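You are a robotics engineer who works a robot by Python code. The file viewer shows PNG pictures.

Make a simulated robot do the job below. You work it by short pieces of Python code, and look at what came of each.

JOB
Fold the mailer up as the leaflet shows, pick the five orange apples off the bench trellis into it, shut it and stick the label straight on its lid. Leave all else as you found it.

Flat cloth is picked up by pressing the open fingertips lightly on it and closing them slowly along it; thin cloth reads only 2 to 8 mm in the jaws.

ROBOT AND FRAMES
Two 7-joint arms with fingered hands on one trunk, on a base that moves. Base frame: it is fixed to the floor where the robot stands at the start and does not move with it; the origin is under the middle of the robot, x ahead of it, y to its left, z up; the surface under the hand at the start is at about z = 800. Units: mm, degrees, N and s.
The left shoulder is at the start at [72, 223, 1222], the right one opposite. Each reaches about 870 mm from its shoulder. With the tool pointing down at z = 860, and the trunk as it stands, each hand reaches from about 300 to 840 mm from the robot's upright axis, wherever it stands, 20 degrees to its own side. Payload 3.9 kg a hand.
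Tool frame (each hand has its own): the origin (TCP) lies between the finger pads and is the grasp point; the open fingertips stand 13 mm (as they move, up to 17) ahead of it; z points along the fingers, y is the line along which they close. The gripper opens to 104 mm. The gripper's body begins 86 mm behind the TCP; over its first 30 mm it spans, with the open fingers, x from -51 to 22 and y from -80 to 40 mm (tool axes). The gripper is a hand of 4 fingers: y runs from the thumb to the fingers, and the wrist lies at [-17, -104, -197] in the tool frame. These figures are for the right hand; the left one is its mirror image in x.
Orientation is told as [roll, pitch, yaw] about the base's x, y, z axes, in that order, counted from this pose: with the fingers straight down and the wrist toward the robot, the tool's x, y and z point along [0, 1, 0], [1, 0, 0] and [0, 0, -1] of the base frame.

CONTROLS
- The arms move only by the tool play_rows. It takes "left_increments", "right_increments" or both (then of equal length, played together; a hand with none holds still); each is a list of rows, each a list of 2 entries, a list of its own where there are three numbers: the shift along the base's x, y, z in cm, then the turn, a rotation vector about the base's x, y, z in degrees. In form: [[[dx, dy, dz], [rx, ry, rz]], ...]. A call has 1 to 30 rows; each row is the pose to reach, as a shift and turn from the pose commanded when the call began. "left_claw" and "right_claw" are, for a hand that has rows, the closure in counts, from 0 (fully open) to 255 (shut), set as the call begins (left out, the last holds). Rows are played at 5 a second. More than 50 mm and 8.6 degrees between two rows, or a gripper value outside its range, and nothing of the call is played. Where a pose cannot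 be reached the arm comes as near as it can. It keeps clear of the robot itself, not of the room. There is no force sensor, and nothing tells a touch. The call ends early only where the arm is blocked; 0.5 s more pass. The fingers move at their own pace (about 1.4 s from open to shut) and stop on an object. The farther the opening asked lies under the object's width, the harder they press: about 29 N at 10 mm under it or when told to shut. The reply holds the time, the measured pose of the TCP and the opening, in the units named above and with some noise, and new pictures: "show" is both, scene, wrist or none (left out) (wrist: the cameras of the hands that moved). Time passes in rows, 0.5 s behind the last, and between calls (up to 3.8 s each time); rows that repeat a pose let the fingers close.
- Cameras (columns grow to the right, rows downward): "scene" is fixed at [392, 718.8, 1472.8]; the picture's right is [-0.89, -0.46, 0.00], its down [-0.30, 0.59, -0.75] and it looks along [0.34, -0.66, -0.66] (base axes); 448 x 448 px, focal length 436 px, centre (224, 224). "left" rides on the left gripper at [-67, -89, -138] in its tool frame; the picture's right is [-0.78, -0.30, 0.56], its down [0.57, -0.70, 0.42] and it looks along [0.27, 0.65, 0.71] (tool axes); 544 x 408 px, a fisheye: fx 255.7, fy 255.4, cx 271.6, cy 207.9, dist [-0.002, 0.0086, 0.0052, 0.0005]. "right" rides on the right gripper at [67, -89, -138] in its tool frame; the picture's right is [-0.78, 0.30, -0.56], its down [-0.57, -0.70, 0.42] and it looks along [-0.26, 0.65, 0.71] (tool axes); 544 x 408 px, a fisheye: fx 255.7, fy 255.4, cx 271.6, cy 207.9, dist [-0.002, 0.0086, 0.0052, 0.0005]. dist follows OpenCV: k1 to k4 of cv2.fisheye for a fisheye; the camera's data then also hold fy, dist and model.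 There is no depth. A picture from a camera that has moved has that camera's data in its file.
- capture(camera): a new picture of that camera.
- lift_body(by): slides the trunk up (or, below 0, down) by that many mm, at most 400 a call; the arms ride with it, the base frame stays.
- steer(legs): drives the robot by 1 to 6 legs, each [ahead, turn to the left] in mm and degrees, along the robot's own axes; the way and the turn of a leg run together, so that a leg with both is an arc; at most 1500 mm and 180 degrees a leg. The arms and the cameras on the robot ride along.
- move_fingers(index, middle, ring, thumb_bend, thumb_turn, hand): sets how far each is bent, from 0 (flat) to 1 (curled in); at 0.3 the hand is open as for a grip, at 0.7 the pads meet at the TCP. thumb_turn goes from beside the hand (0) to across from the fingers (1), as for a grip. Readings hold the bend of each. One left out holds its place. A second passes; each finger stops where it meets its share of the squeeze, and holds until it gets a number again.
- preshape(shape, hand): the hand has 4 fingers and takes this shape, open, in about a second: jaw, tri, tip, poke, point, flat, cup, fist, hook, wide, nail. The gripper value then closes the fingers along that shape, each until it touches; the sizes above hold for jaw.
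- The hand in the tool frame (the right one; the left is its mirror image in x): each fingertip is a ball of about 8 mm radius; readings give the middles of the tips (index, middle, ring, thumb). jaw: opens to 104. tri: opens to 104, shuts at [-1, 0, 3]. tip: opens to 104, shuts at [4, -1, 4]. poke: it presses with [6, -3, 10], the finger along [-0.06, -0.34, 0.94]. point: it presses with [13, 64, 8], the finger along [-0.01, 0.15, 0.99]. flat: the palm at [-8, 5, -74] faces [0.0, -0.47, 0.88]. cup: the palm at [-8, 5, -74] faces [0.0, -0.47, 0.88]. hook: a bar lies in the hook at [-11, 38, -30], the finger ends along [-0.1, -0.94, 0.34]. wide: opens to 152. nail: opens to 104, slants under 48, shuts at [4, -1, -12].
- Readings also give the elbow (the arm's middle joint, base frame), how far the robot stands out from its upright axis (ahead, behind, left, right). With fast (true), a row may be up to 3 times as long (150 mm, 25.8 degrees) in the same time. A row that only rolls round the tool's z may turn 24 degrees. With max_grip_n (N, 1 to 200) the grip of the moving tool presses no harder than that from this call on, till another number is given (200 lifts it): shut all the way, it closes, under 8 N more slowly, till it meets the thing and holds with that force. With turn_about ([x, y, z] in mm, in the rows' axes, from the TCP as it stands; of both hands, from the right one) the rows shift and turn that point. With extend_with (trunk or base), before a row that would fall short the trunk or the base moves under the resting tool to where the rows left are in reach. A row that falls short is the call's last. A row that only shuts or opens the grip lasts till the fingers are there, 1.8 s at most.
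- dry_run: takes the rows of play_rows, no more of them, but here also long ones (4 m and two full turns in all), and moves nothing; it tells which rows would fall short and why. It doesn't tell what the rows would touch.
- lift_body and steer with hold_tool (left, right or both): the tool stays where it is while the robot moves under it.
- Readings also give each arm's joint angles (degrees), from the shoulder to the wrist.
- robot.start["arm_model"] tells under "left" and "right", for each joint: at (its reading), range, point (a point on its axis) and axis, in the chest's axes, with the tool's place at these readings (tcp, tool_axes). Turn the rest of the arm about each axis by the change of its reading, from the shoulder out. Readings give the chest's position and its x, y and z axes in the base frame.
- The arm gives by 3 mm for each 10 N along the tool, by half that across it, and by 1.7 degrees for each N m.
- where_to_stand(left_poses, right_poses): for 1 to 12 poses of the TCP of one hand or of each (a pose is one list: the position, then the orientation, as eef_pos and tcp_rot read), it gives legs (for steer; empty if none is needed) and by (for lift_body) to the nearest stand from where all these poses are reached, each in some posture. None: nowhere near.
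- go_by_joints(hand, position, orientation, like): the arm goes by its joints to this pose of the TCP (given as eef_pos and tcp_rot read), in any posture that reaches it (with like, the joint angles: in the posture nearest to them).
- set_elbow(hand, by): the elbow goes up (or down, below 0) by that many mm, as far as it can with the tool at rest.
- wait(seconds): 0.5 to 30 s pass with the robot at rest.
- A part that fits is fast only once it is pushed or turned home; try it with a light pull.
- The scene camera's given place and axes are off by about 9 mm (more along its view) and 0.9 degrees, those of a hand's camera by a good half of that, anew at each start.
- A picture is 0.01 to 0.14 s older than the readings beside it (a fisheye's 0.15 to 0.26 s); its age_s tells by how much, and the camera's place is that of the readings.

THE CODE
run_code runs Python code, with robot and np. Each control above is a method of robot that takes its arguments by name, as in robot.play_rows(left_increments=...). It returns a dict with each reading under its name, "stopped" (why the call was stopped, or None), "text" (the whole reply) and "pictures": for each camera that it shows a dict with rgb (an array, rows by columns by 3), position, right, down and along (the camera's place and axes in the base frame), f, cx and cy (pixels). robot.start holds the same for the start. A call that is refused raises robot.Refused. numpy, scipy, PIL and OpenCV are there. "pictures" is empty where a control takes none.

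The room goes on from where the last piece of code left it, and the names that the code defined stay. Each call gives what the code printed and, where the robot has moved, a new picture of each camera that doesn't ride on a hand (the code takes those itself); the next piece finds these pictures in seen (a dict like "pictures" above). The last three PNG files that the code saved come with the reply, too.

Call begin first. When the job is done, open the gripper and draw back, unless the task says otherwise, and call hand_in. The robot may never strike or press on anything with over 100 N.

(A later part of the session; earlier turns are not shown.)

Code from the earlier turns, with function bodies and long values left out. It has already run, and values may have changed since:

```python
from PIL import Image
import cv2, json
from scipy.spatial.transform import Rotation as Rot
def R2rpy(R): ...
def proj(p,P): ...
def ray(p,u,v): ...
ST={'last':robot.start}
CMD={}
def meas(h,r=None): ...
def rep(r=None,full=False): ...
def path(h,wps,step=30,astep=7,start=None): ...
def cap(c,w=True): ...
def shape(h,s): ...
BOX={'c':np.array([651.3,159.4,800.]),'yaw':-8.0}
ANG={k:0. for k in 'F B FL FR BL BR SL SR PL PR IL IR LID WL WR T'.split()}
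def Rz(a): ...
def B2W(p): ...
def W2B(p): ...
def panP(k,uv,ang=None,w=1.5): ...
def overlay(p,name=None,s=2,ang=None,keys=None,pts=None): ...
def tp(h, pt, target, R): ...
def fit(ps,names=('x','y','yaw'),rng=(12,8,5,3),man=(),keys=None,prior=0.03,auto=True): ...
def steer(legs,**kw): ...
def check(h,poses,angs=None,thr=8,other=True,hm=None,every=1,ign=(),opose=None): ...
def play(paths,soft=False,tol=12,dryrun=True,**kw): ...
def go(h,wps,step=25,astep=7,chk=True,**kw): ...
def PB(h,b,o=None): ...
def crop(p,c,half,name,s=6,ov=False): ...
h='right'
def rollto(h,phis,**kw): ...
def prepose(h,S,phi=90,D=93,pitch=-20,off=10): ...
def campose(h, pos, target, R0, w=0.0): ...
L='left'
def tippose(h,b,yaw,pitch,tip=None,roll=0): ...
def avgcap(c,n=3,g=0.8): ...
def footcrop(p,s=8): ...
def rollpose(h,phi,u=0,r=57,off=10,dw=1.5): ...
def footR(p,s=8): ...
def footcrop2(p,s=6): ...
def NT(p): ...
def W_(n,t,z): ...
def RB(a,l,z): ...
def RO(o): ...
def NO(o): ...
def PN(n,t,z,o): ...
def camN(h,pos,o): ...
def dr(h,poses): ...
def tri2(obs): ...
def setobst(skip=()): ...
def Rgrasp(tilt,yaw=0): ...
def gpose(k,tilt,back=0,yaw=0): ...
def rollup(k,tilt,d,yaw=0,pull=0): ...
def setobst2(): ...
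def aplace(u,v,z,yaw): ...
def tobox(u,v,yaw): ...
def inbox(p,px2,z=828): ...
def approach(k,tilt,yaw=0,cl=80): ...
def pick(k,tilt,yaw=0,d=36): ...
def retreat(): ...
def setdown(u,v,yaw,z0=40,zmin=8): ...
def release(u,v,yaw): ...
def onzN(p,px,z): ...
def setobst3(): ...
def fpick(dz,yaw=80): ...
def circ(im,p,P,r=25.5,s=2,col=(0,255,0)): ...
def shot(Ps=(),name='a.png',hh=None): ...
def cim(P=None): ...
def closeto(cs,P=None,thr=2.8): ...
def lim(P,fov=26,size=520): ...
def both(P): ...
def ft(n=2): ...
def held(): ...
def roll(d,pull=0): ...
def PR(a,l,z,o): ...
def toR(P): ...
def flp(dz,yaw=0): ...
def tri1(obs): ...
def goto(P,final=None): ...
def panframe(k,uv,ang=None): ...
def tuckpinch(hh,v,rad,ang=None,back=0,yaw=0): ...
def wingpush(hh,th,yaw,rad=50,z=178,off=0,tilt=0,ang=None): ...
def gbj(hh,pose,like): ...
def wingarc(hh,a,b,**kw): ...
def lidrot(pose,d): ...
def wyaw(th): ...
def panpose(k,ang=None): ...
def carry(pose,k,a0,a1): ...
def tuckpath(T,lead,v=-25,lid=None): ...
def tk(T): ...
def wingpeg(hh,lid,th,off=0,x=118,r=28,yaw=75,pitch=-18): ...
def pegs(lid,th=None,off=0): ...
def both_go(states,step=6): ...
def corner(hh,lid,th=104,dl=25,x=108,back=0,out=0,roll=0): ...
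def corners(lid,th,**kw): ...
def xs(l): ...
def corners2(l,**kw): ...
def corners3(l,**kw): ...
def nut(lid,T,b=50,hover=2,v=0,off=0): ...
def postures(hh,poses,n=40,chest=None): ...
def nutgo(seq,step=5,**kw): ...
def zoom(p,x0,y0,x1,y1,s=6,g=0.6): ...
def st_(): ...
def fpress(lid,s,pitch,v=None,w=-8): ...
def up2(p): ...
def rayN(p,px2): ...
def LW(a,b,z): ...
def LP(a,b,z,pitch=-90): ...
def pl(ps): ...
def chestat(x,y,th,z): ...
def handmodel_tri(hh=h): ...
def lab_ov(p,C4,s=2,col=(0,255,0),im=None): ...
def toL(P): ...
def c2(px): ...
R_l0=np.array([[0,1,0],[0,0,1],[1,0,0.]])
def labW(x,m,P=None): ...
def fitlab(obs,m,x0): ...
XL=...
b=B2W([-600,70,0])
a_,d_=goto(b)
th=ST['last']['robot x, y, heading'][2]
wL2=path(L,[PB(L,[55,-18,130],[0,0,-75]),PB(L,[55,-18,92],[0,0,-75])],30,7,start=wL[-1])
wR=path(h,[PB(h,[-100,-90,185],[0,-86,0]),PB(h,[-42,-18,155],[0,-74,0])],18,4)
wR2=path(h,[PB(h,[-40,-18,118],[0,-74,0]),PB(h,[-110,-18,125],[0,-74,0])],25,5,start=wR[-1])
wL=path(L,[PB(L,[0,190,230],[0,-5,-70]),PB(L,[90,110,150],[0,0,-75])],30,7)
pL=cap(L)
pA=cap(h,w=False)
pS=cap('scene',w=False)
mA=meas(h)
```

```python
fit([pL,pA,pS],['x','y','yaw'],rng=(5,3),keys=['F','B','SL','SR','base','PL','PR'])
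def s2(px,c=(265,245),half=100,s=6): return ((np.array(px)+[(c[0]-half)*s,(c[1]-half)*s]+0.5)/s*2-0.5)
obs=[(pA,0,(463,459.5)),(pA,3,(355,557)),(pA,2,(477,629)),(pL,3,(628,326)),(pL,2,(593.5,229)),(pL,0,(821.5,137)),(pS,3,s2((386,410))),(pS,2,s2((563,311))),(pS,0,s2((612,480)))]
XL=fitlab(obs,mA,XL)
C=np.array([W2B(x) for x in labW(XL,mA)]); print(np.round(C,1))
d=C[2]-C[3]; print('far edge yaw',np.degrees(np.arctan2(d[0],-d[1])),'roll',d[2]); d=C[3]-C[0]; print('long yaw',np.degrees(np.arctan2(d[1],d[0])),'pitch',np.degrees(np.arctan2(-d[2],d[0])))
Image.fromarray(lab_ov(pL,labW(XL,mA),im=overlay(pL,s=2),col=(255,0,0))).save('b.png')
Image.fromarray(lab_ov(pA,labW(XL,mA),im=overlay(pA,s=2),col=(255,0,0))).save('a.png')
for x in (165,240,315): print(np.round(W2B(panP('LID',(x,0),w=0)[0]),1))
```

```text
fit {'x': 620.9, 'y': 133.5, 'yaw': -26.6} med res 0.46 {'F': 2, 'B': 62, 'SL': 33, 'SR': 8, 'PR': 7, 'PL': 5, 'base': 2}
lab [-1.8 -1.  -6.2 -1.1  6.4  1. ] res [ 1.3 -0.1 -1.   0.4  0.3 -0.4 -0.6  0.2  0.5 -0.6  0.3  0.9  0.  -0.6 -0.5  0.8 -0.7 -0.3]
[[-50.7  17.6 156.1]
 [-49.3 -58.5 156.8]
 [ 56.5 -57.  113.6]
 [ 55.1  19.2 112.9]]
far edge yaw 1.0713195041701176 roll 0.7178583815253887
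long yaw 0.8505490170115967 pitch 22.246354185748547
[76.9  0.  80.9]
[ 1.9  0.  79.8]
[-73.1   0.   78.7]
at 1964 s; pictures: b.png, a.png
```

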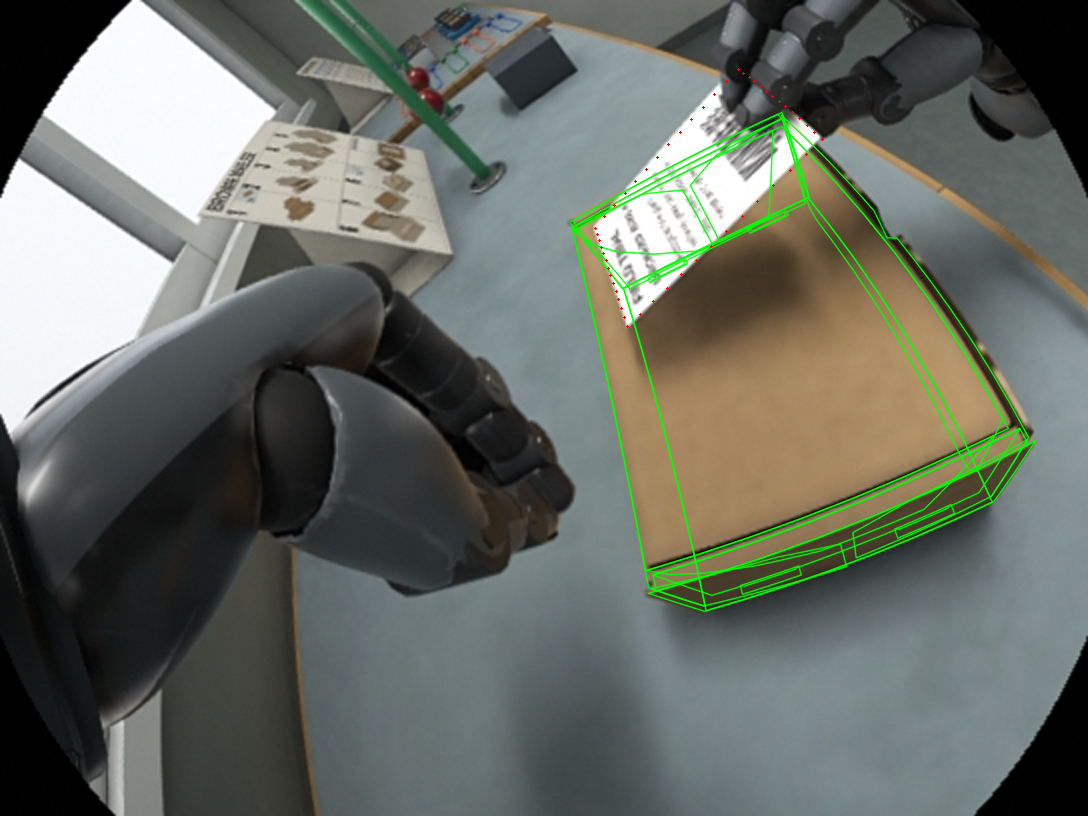

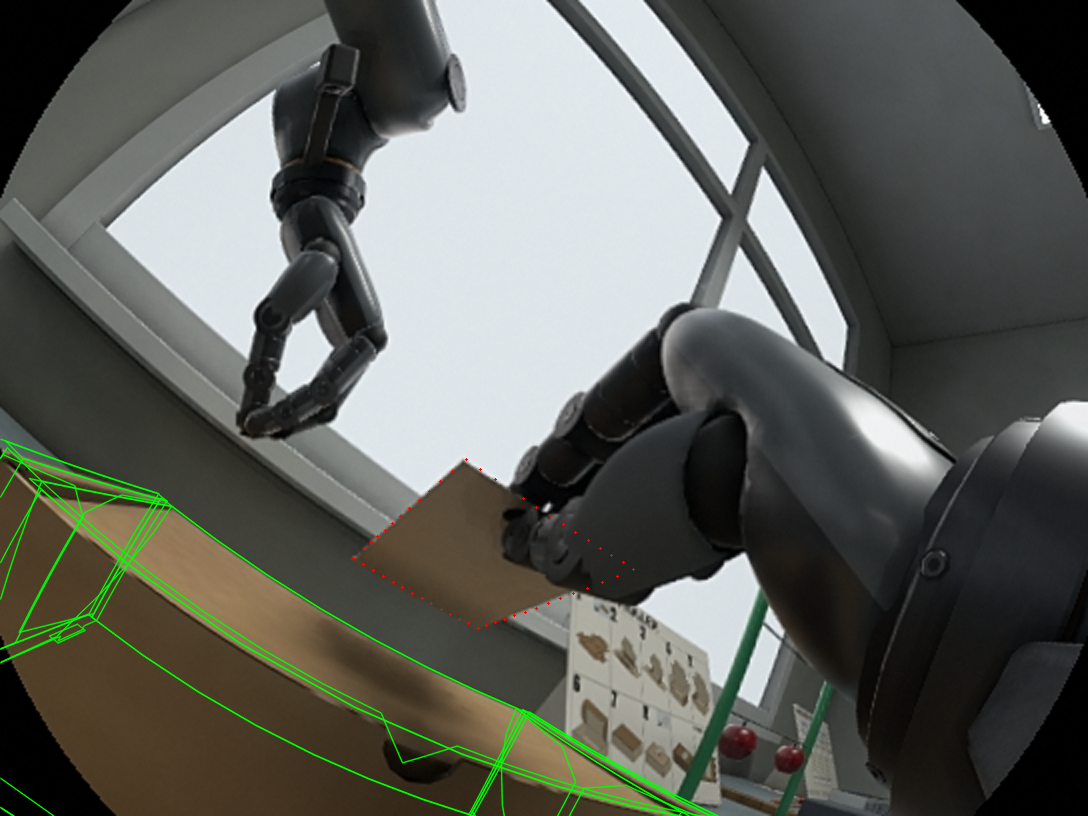

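```python
def handfor(x,far,pitch,yaw=0):
    Rl=Rz(BOX['yaw']+yaw)@Rot.from_euler('y',pitch,degrees=True).as_matrix()
    Rt=R_l0@Rot.from_rotvec(np.radians(x[3:])).as_matrix()
    R=Rl@Rt.T; pf=Rt@np.array([114.3,0,0])+x[:3]
    return (B2W(far)-R@pf,R)
shape(L,'poke'); print(ST['last']['left_fingertips'])
ps=handfor(XL,[58,-18,85.5],21); print(np.round(W2B(ps[0]),1),np.round(R2rpy(ps[1]),1))
check(h,[ps],hm=handmodel_tri(),thr=15)
go(h,[ps],5,2,chk=False)
go(L,[PB(L,[65,40,135],[0,0,-75])],15,5,chk=False); rep()
pL=cap(L); pA=cap(h,w=False); pS=cap('scene',w=False); mA=meas(h)
print(np.round([W2B(x) for x in labW(XL,mA)],1))
Image.fromarray(lab_ov(pA,labW(XL,mA),col=(255,0,0))).save('a.png'); Image.fromarray(lab_ov(pL,labW(XL,mA),col=(255,0,0))).save('b.png')
```

```text
[[-6.8, -0.7, 3.2], [10.9, -3.1, -41.5], [30.3, -7.1, -47.4], [-15.3, 0.6, -34.2]]
[-42.4 -16.3 125.9] [  2.9 -75.4 -30.7]
check right 1 {} q [ 25.  37. -74.  83. -85. -79. 131.]
left [697.2 140.  934. ] [   0.1    0.2 -101.4] gap 0.1 err [ 0.3 -0.1 -1. ] [ 0.2 -0.1  0.2]
right [575.4 138.1 925.6] [  2.9 -74.9 -30.4] gap 0.0 err [-0.3  0.2 -0.3] [0.3 0.4 0.3]
t 1968.8 base [113.2, 459.8, -27.7] chest [112.8, 462.2, 1247.9] stopped None
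[[-49.2  20.1 126.2]
 [-48.8 -56.1 126.2]
 [ 57.6 -55.6  84.4]
 [ 57.2  20.6  84.5]]
at 1969 s; pictures: scene, a.png, b.png
```

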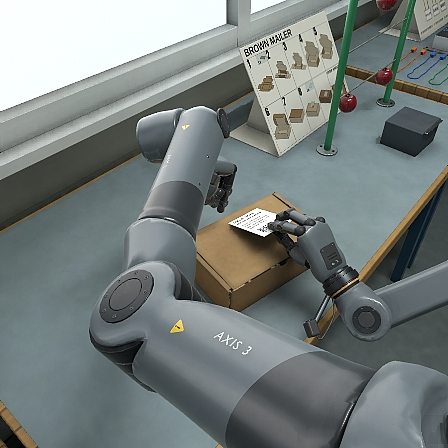

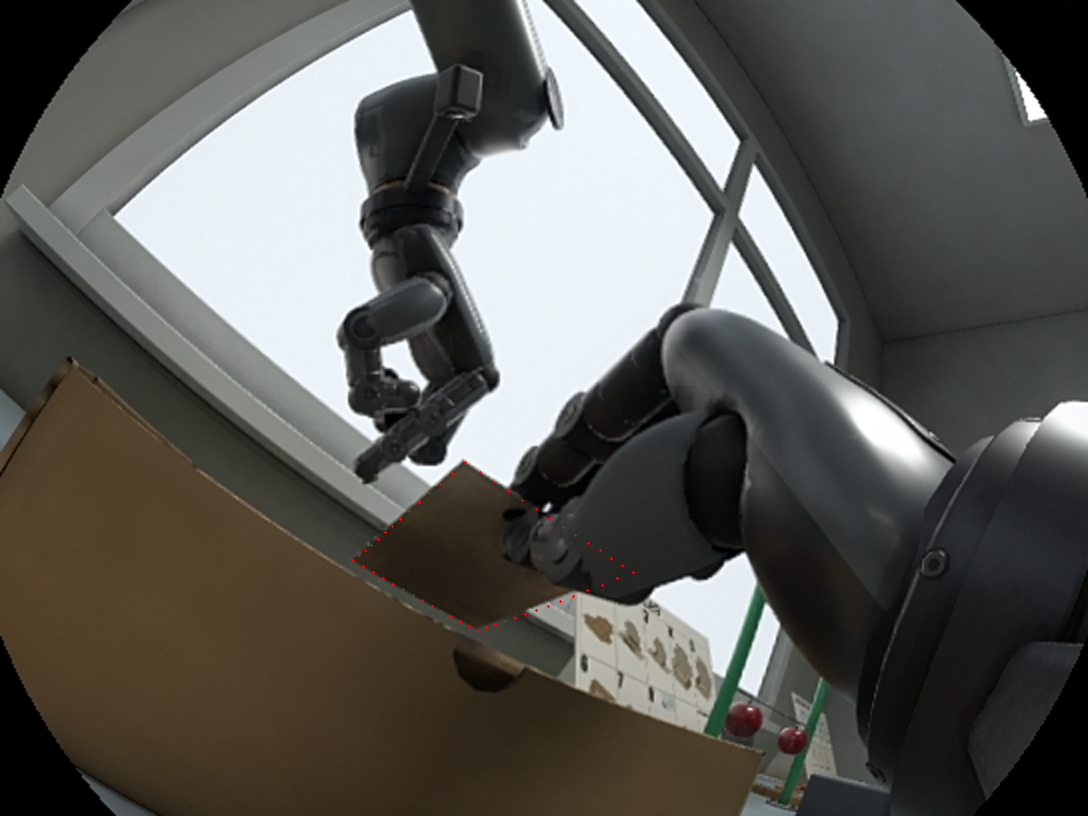

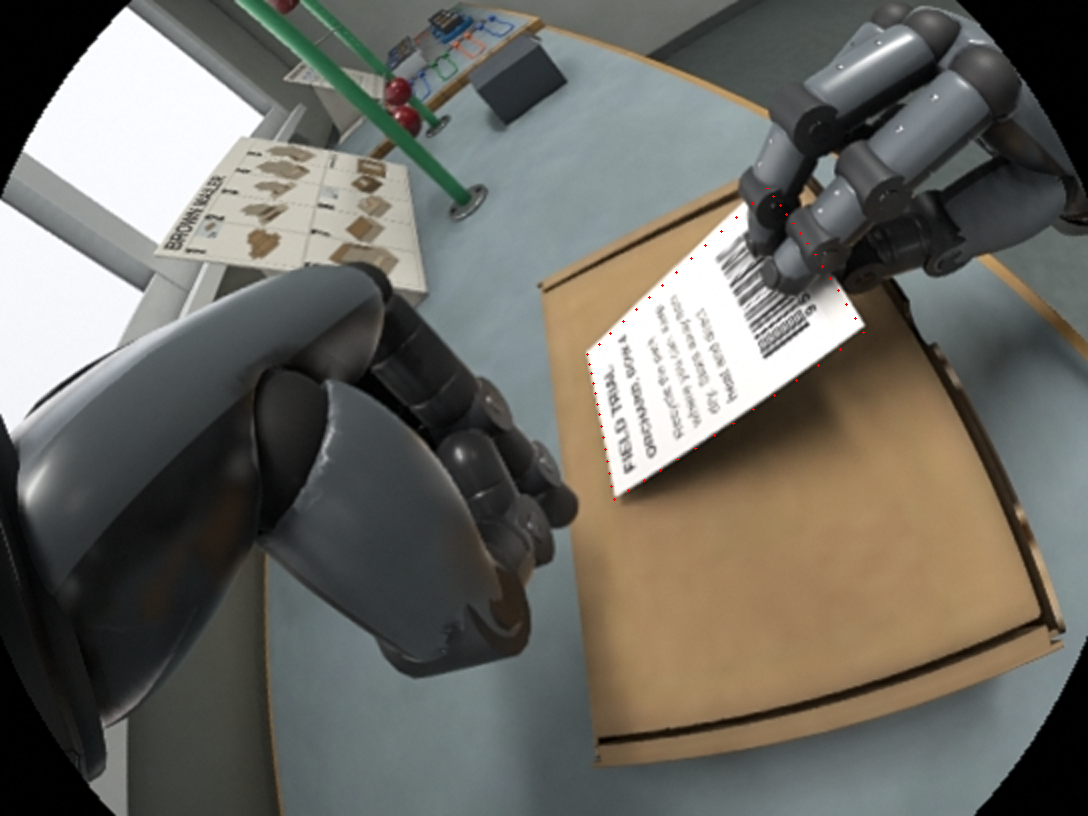

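```python
def onzB(p,px,z):
    uv=(np.array(px,float)+0.5)/2-0.5; d=ray(p,*uv); o=np.array(p['position']); return W2B(o+d*(800+z-o[2])/d[2])
def topview(p,z=81,s=4,name=None):
    U,Vv=np.meshgrid(np.arange(110*s,-110*s,-1)/s,np.arange(150*s,-150*s,-1)/s,indexing='ij')
    P=B2W(np.c_[U.ravel(),Vv.ravel(),np.full(U.size,z)]); uv=proj(p,P).reshape(U.shape+(2,)).astype(np.float32)
    im=cv2.remap(p['rgb'],uv[...,0],uv[...,1],cv2.INTER_CUBIC)
    if name: Image.fromarray(im).save(name)
    return im
im=topview(pL,82.5)
for u_ in (84.5,58,-84.5): cv2.line(im,(0,int((110-u_)*4)),(1199,int((110-u_)*4)),(0,255,0),1)
for v_ in (127.5,-127.5,20,-56): cv2.line(im,(int((150-v_)*4),0),(int((150-v_)*4),879),(0,255,0),1)
Image.fromarray(im).save('a.png')
for px in [(617,497),(587,353)]: print(np.round(onzB(pL,px,84),1))
for px in [(598,766),(541,288),(1063,640)]: print(np.round(onzB(pL,px,81.5),1))
```

```text
[55.9 20.2 84. ]
[ 57.7 -56.8  84. ]
[ 80.3 123.8  81.5]
[  79.6 -121.5   81.5]
[-82.6 122.4  81.5]
at 1969 s; pictures: a.png
```

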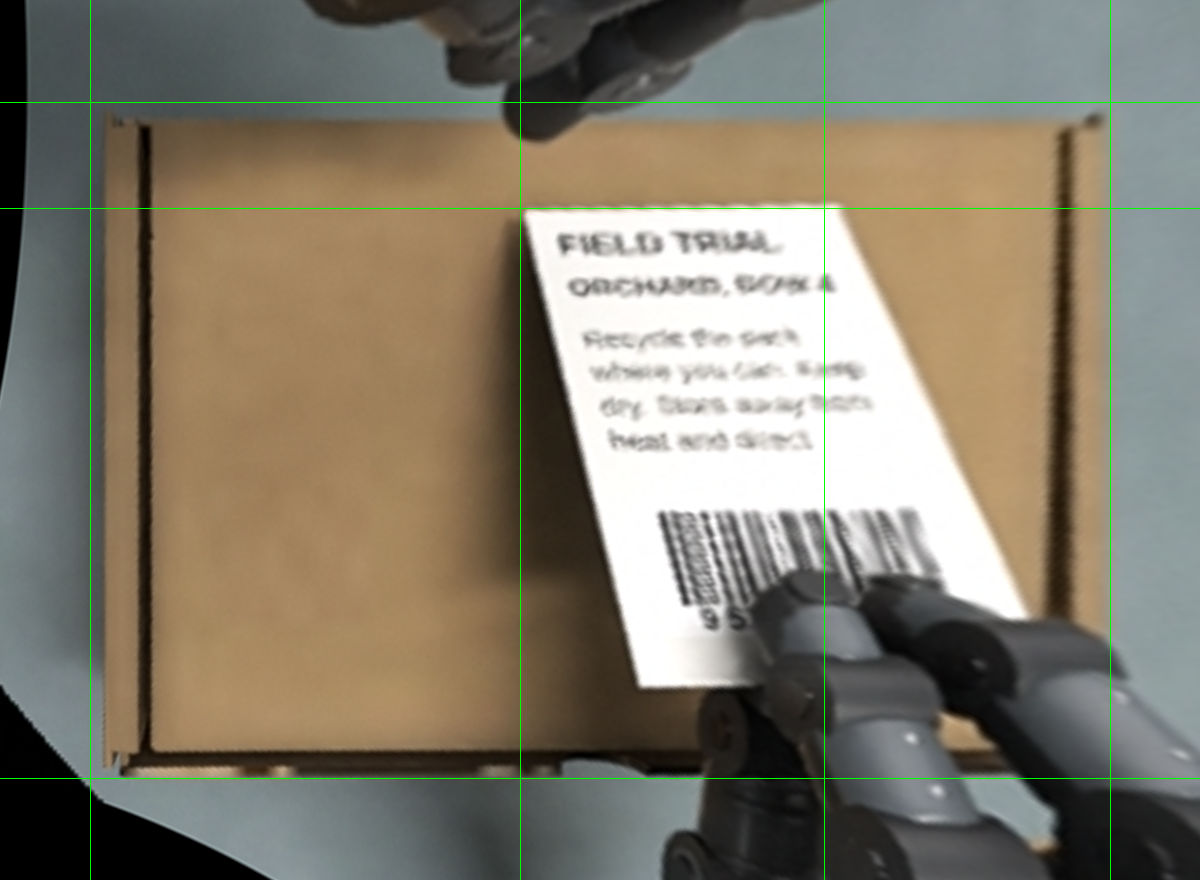

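```python
go(h,[handfor(XL,[57,-18,84],20.5,-0.8),handfor(XL,[57,-18,80],20,-0.8)],2,1,chk=False)
IDX=np.array(ST['last']['left_fingertips'][0])
def lpress(u,v,z,o=[0,0,-75]): return tp(L,IDX,B2W([u,v,z]),PB(L,[0,0,0],o)[1])
w=path(L,[lpress(55,-18,125),lpress(50,-18,100)],12,5); check(L,w,thr=5); play({L:w}); rep()
pL=cap(L); pA=cap(h,w=False); mA=meas(h)
print(np.round([W2B(x) for x in labW(XL,mA)],1), ST['last']['right_fingertips'])
Image.fromarray(lab_ov(pA,labW(XL,mA),col=(255,0,0))).save('a.png'); Image.fromarray(lab_ov(pL,labW(XL,mA),col=(255,0,0))).save('b.png')
def grid(im):
    for u_ in (80,56,-58,-83): cv2.line(im,(0,int((110-u_)*4)),(1199,int((110-u_)*4)),(0,255,0),1)
    for v_ in (125,-125,20,-56): cv2.line(im,(int((150-v_)*4),0),(int((150-v_)*4),879),(0,255,0),1)
    return im
Image.fromarray(grid(topview(pL,81))).save('c.png')
```

```text
check left 8 {} q [ 64.  16. -56.  58.  80. -56. -33.]
left [663.3  91.7 903.7] [   0.1    0.2 -101.4] gap 0.1 err [-0.7 -1.2  0.5] [ 0.2 -0.1  0.2]
right [574.7 140.6 919.4] [  2.4 -76.3 -30.9] gap 0.0 err [-0.1  0.7  0.7] [-0.1  0.2  0.1]
t 1972.7 base [113.2, 459.8, -27.7] chest [112.8, 462.3, 1247.9] stopped None
[[-50.4  22.  119.7]
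 [-51.3 -54.1 120. ]
 [ 56.  -55.6  80.6]
 [ 56.9  20.6  80.4]] [[6.8, 4.8, 5.3], [-10.8, 7.0, 3.8], [-29.6, -3.8, -63.8], [0.2, -5.6, 2.7]]
at 1973 s; pictures: scene, a.png, b.png, c.png
```

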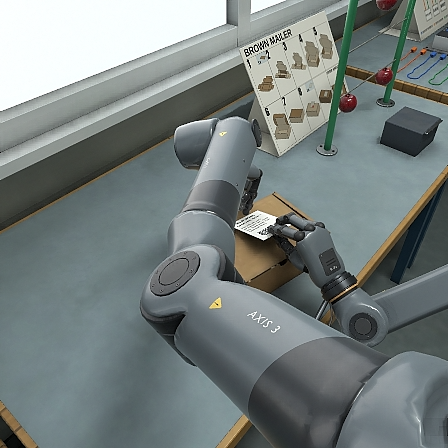

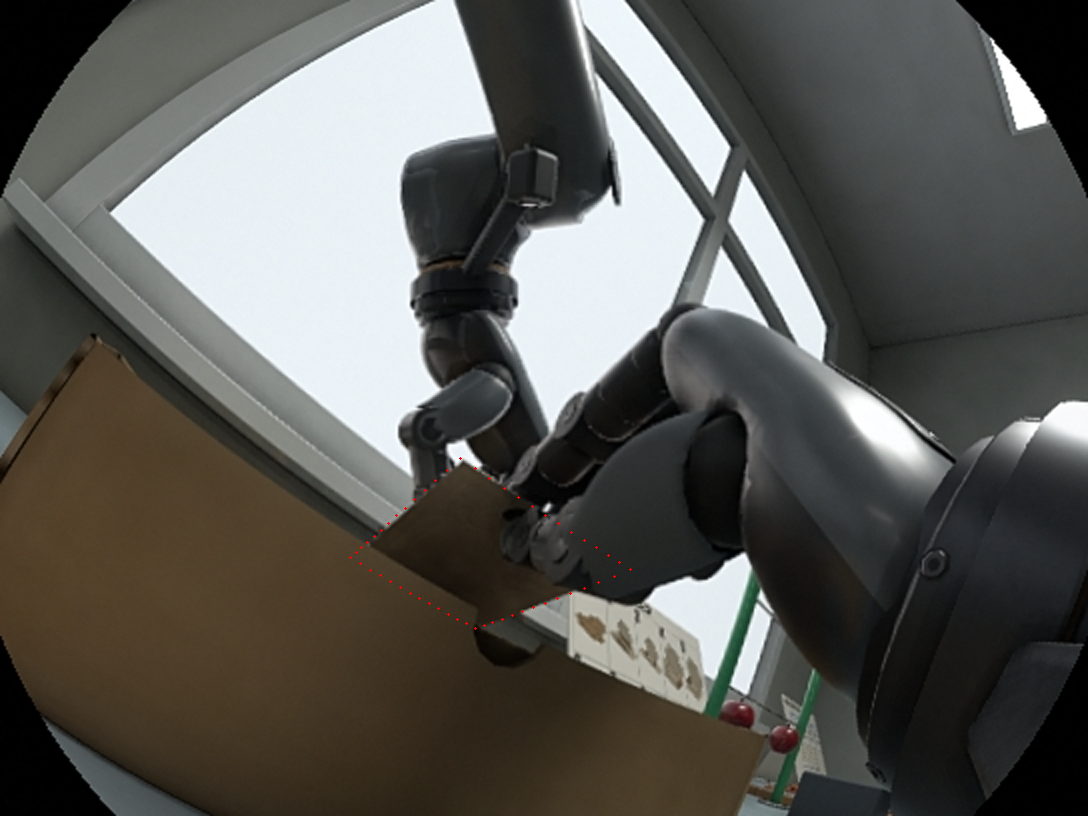

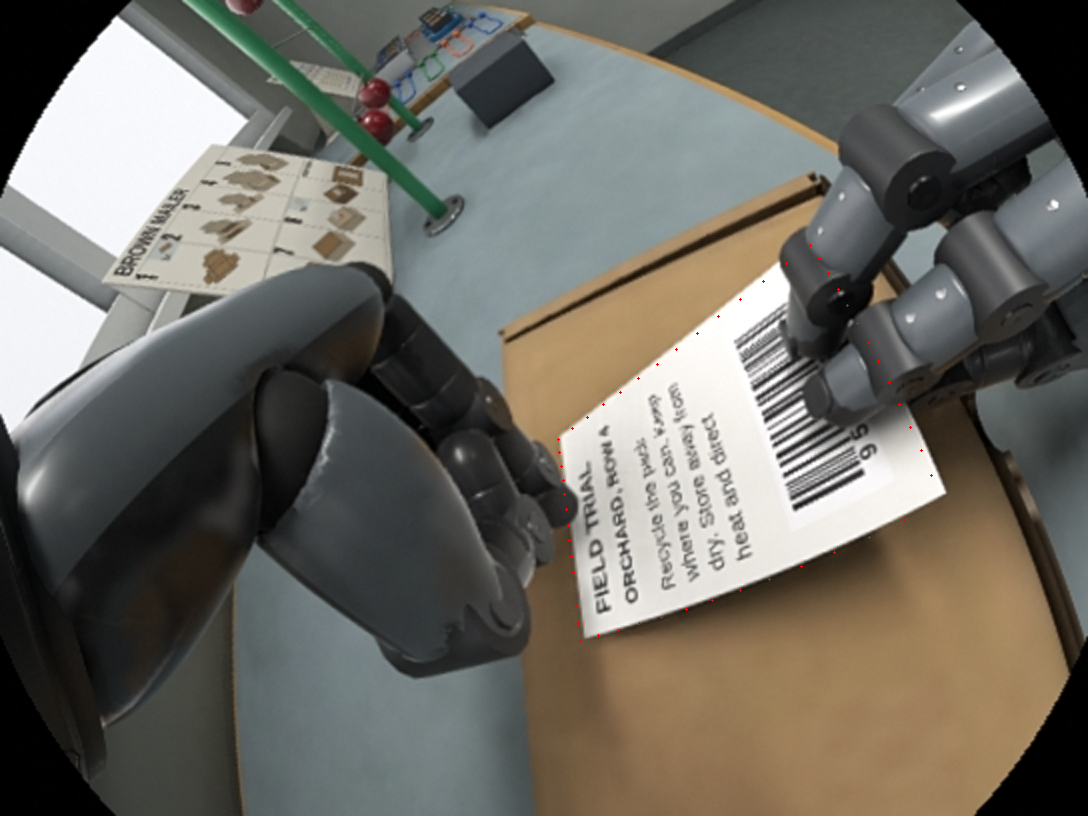

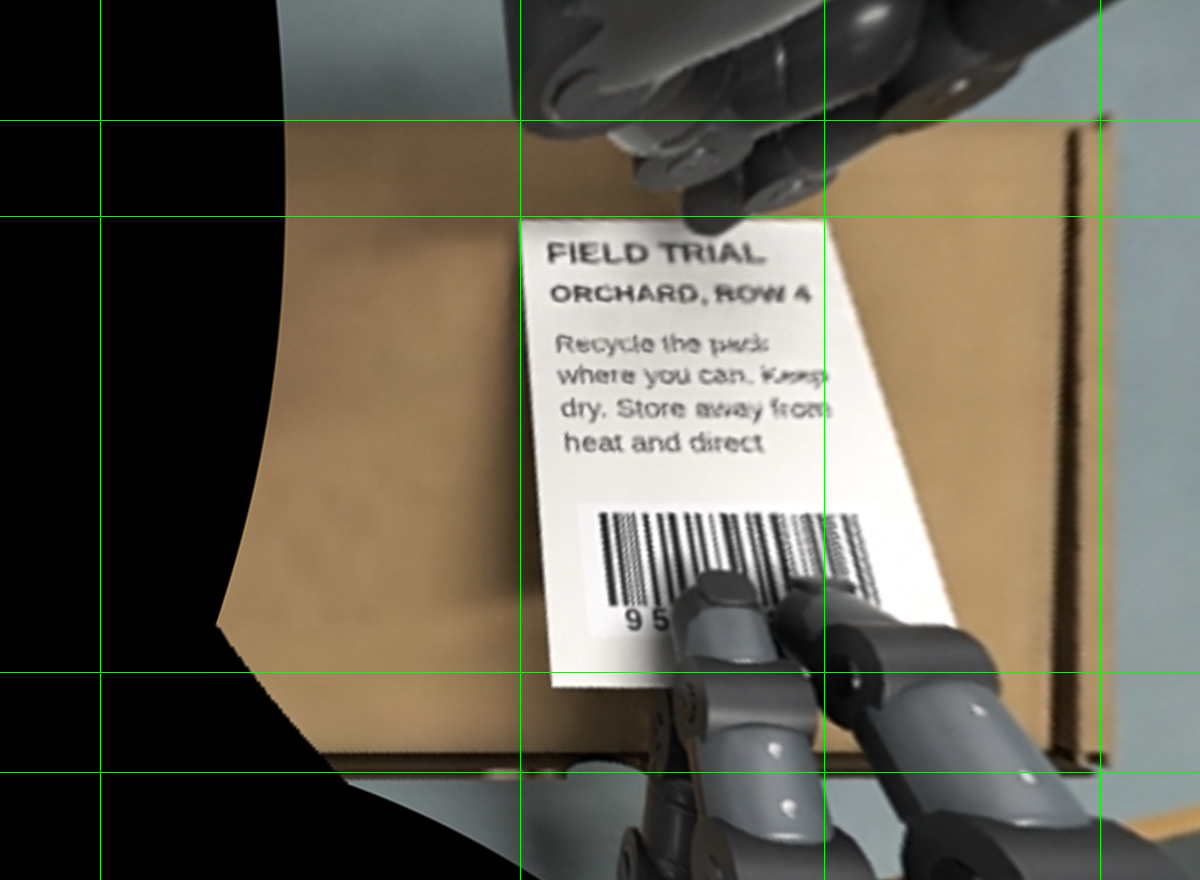

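```python
def stL(): return np.round(Rz(BOX['yaw']).T@(meas(L)[0]-CMD[L][0]),1),ST['last']['left_fingertips'][0]
go(L,[lpress(46,-17,98),lpress(46,-17,90)],2.5,5,chk=False); print(stL())
pL=cap(L); im1=grid(topview(pL,81))
play({h:[CMD[h]]*3,L:[lpress(46,-17,89.5),lpress(46,-17,89),lpress(46,-17,88.5)]},right_claw=222); print(stL(),ST['last']['right_fingertips'])
pL=cap(L); pA=cap(h,w=False)
Image.fromarray(up2(pA)).save('a.png'); Image.fromarray(up2(pL)).save('b.png')
Image.fromarray(np.hstack([im1[:,300:],grid(topview(pL,81))[:,300:]])).save('c.png')
```

```text
(array([ 0.2, -2.7,  2.8]), [-6.7, -1.3, 2.1])
(array([ 0.1, -1.3,  3. ]), [-7.0, -1.0, 3.3]) [[7.8, 15.0, 4.2], [-11.2, 13.9, 3.7], [-30.0, -6.7, -54.1], [-0.4, -16.4, 3.2]]
at 1978 s; pictures: scene, a.png, b.png, c.png
```

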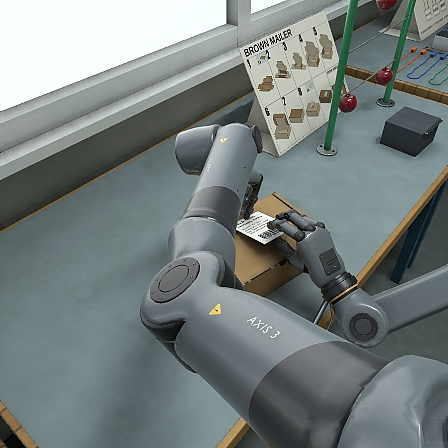

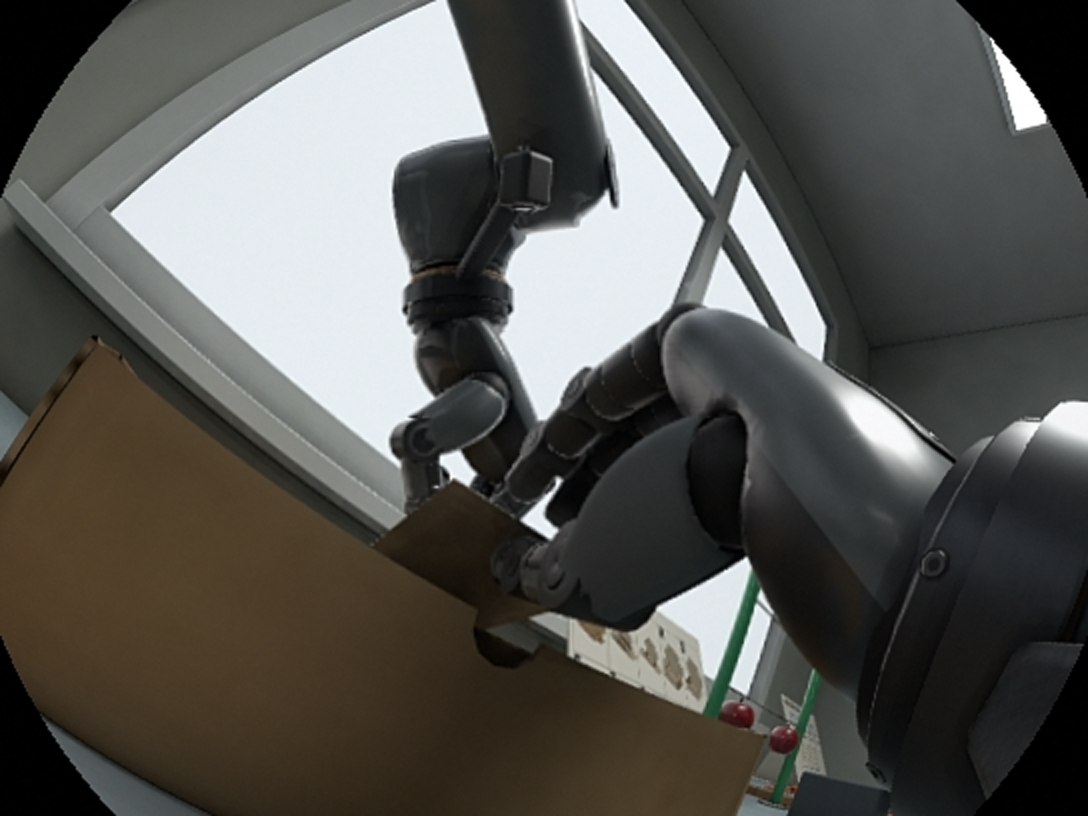

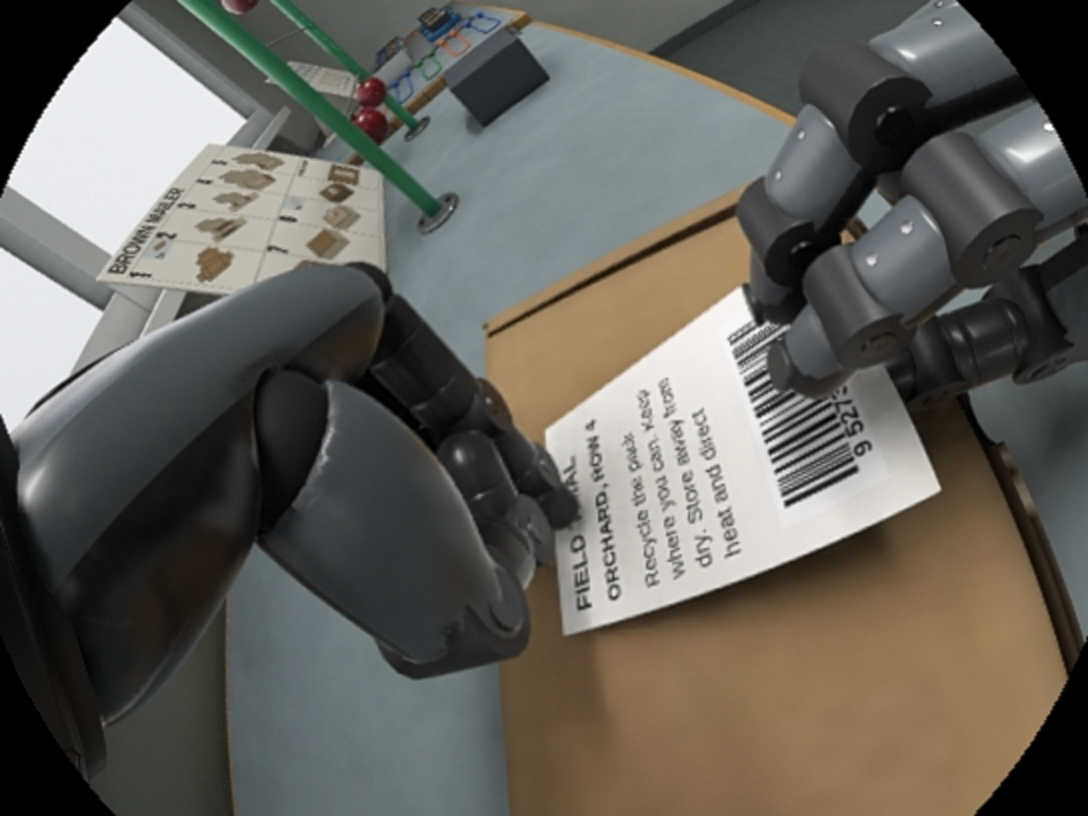

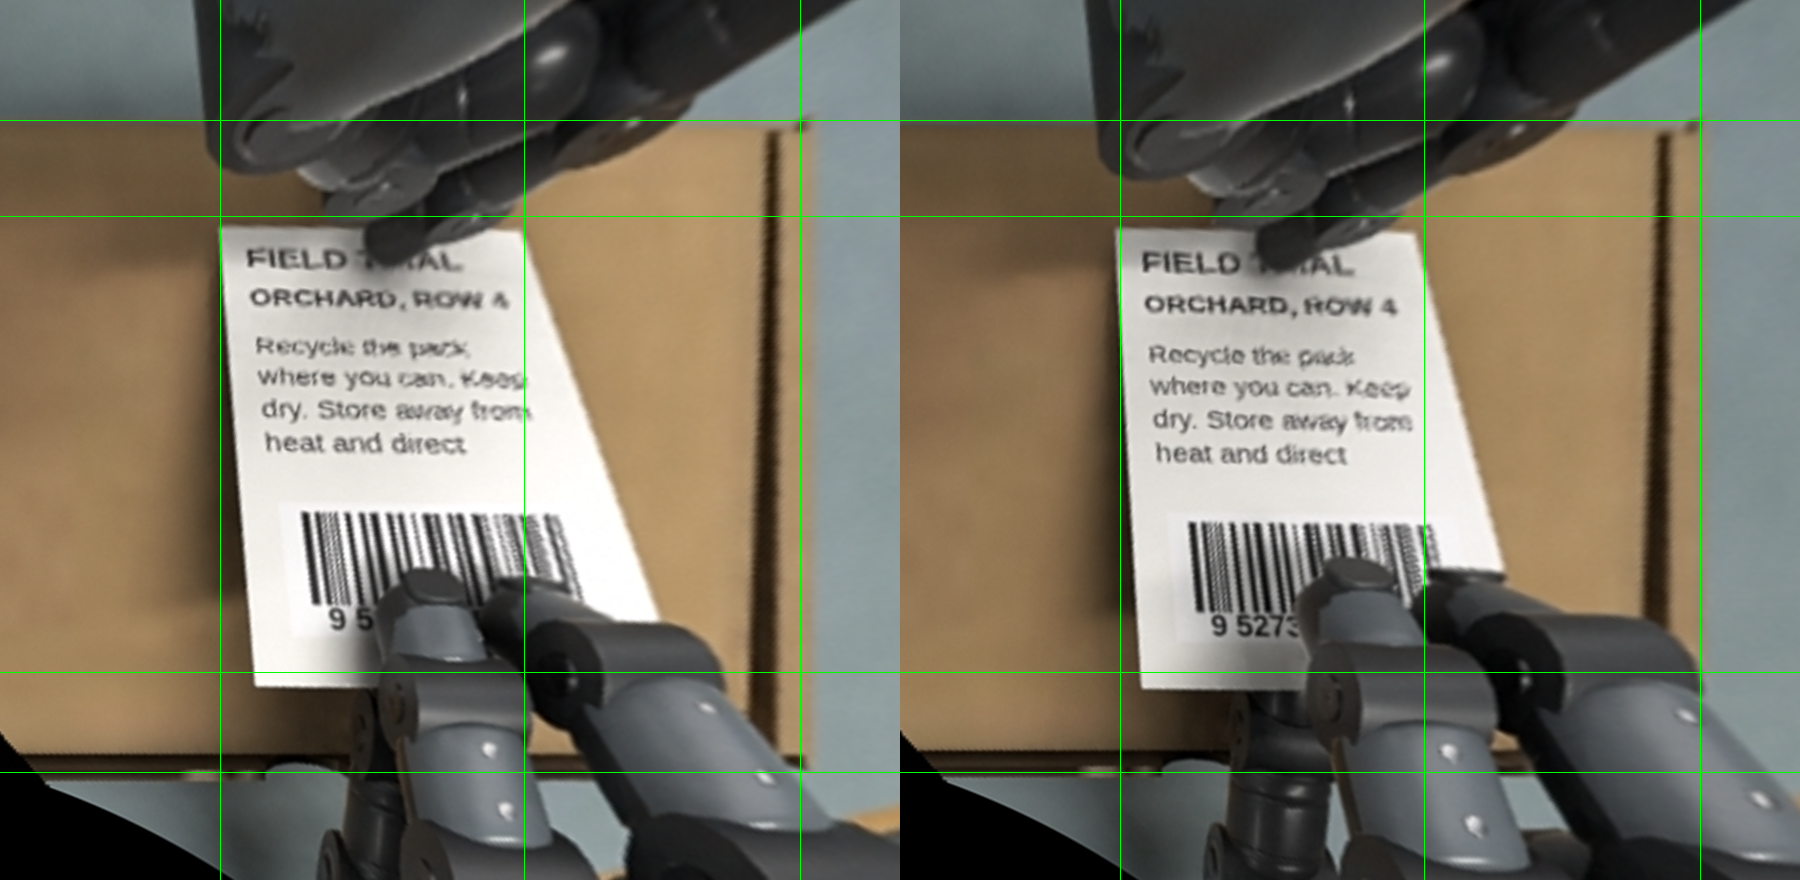

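```python
P0=CMD[h]; du=Rz(BOX['yaw'])@np.array([-1,0,0.])
n=14
wR=[(P0[0]+du*45*(i+1)/n+np.array([0,0,3*(i+1)/n]),P0[1]) for i in range(n)]
wL=[lpress(46,-17,88.5-2.5*min(1,(i+1)/8)) for i in range(n)]
play({h:wR,L:wL}); print(stL(),ST['last']['right_fingertips'])
pL=cap(L); pA=cap(h,w=False)
Image.fromarray(up2(pL)).save('b.png')
Image.fromarray(grid(topview(pL,80.5))).save('c.png')
```

```text
(array([ 0.1, -1.8,  3.4]), [-7.1, -1.0, 2.8]) [[7.8, 15.0, 4.2], [-11.2, 13.9, 3.7], [-30.0, -6.7, -54.1], [0.0, -15.0, 1.8]]
at 1981 s; pictures: scene, b.png, c.png
```

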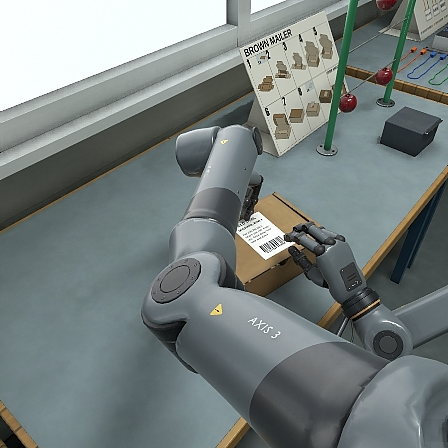

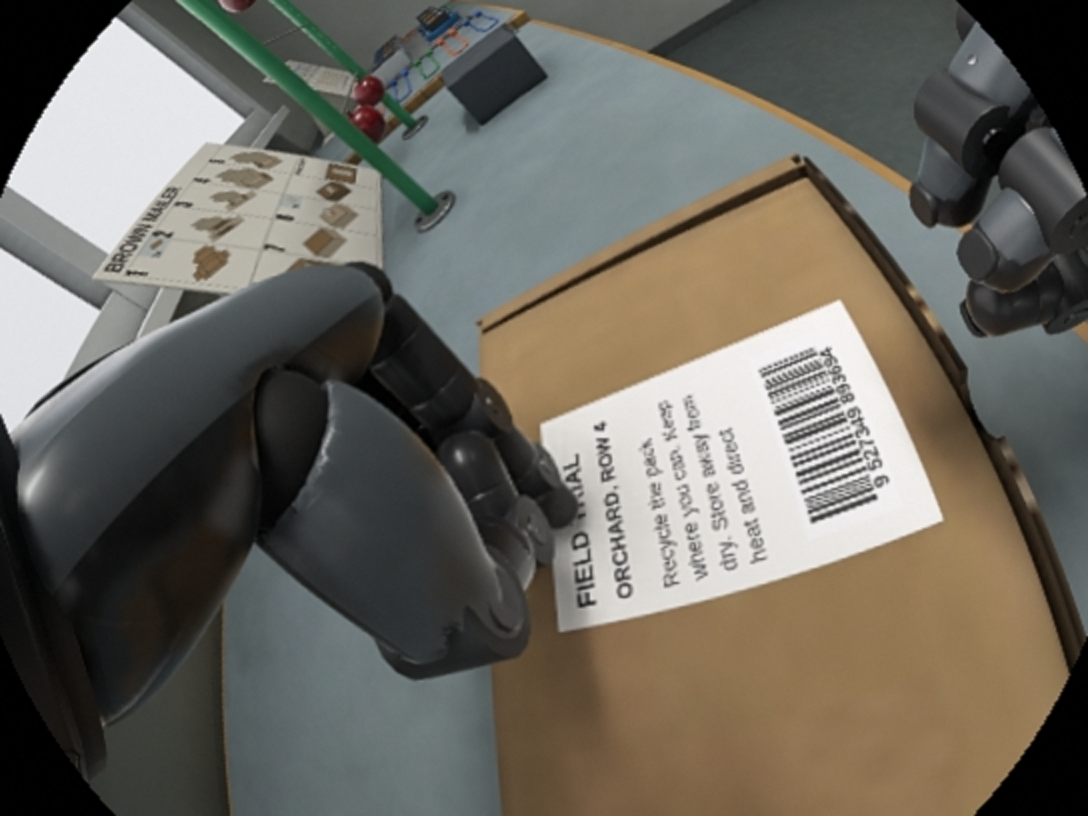

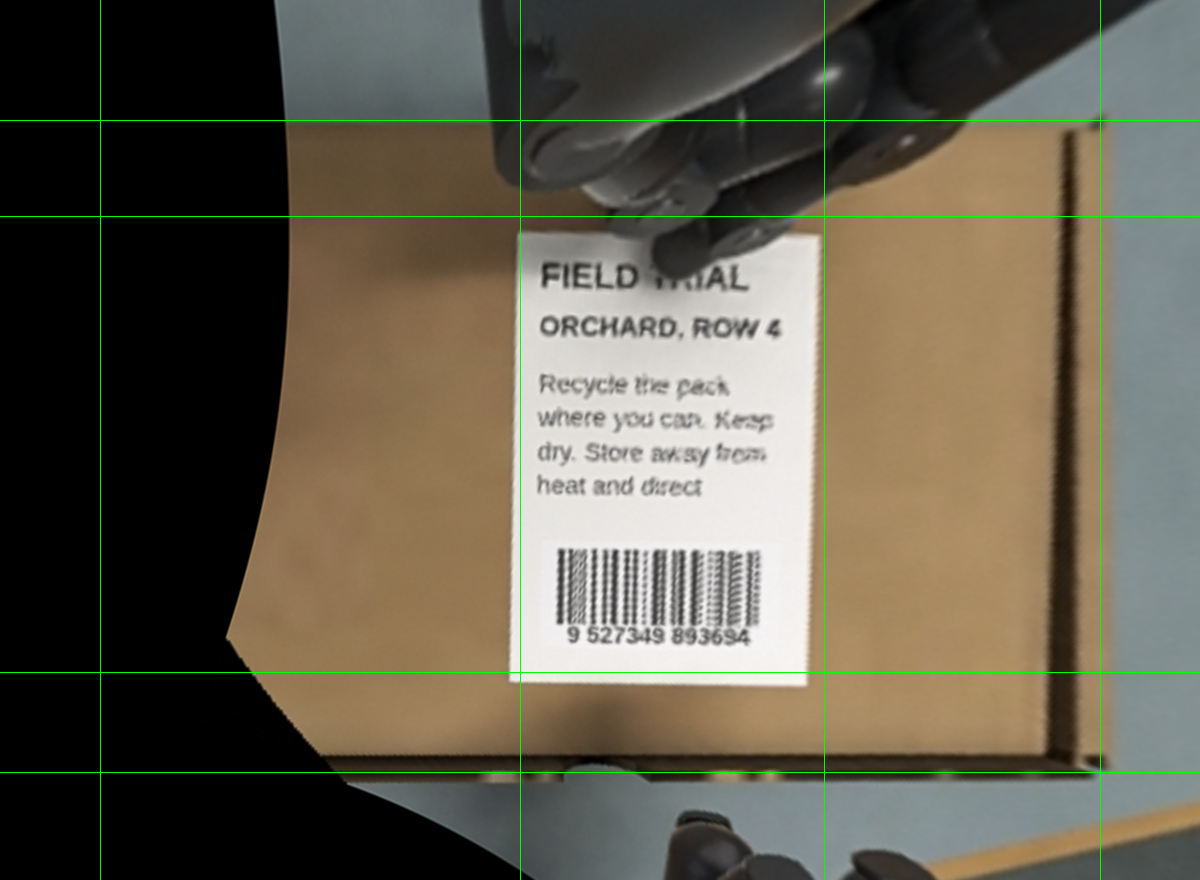

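```python
go(h,[PB(h,[-130,-60,150],[0,-74,0]),PB(h,[-130,-190,190],[0,-74,0])],20,5)
def presspt(u,v,extra=4.5):
    zs=81-(77-u)*0.022+8
    c=W2B(CMD[L][0]+CMD[L][1]@IDX)
    go(L,[lpress(c[0],c[1],102),lpress(u,v,102)],12,5,chk=False)
    go(L,[lpress(u,v,zs+3),lpress(u,v,zs-extra),lpress(u,v,zs-extra)],3,5,chk=False)
    d=stL()[0][2]
    if d<3.2:
        go(L,[lpress(u,v,zs-extra-(4.2-d))]*2,3,5,chk=False); d=stL()[0][2]
    print((u,v),'give',d)
for u_,v_ in [(-4,-16),(-50,-15),(-51,13),(-51,-44),(-4,-45),(42,-46),(42,12),(-4,13),(20,-16),(-26,-16)]: presspt(u_,v_)
c=W2B(CMD[L][0]+CMD[L][1]@IDX)
go(L,[lpress(c[0],c[1],115),PB(L,[85,30,160],[0,0,-75])],15,5,chk=False)
pL=cap(L); Image.fromarray(up2(pL)).save('b.png'); Image.fromarray(grid(topview(pL,80))).save('c.png')
```

```text
check right 11 {} q [ 14.  77. -72. 112. -85. -82. 144.]
(-4, -16) give 5.6
(-50, -15) give 3.7
(-51, 13) give 4.4
(-51, -44) give 3.5
(-4, -45) give 4.8
(42, -46) give 4.1
(42, 12) give 3.7
(-4, 13) give 4.0
(20, -16) give 4.2
(-26, -16) give 4.7
at 2025 s; pictures: scene, b.png, c.png
```

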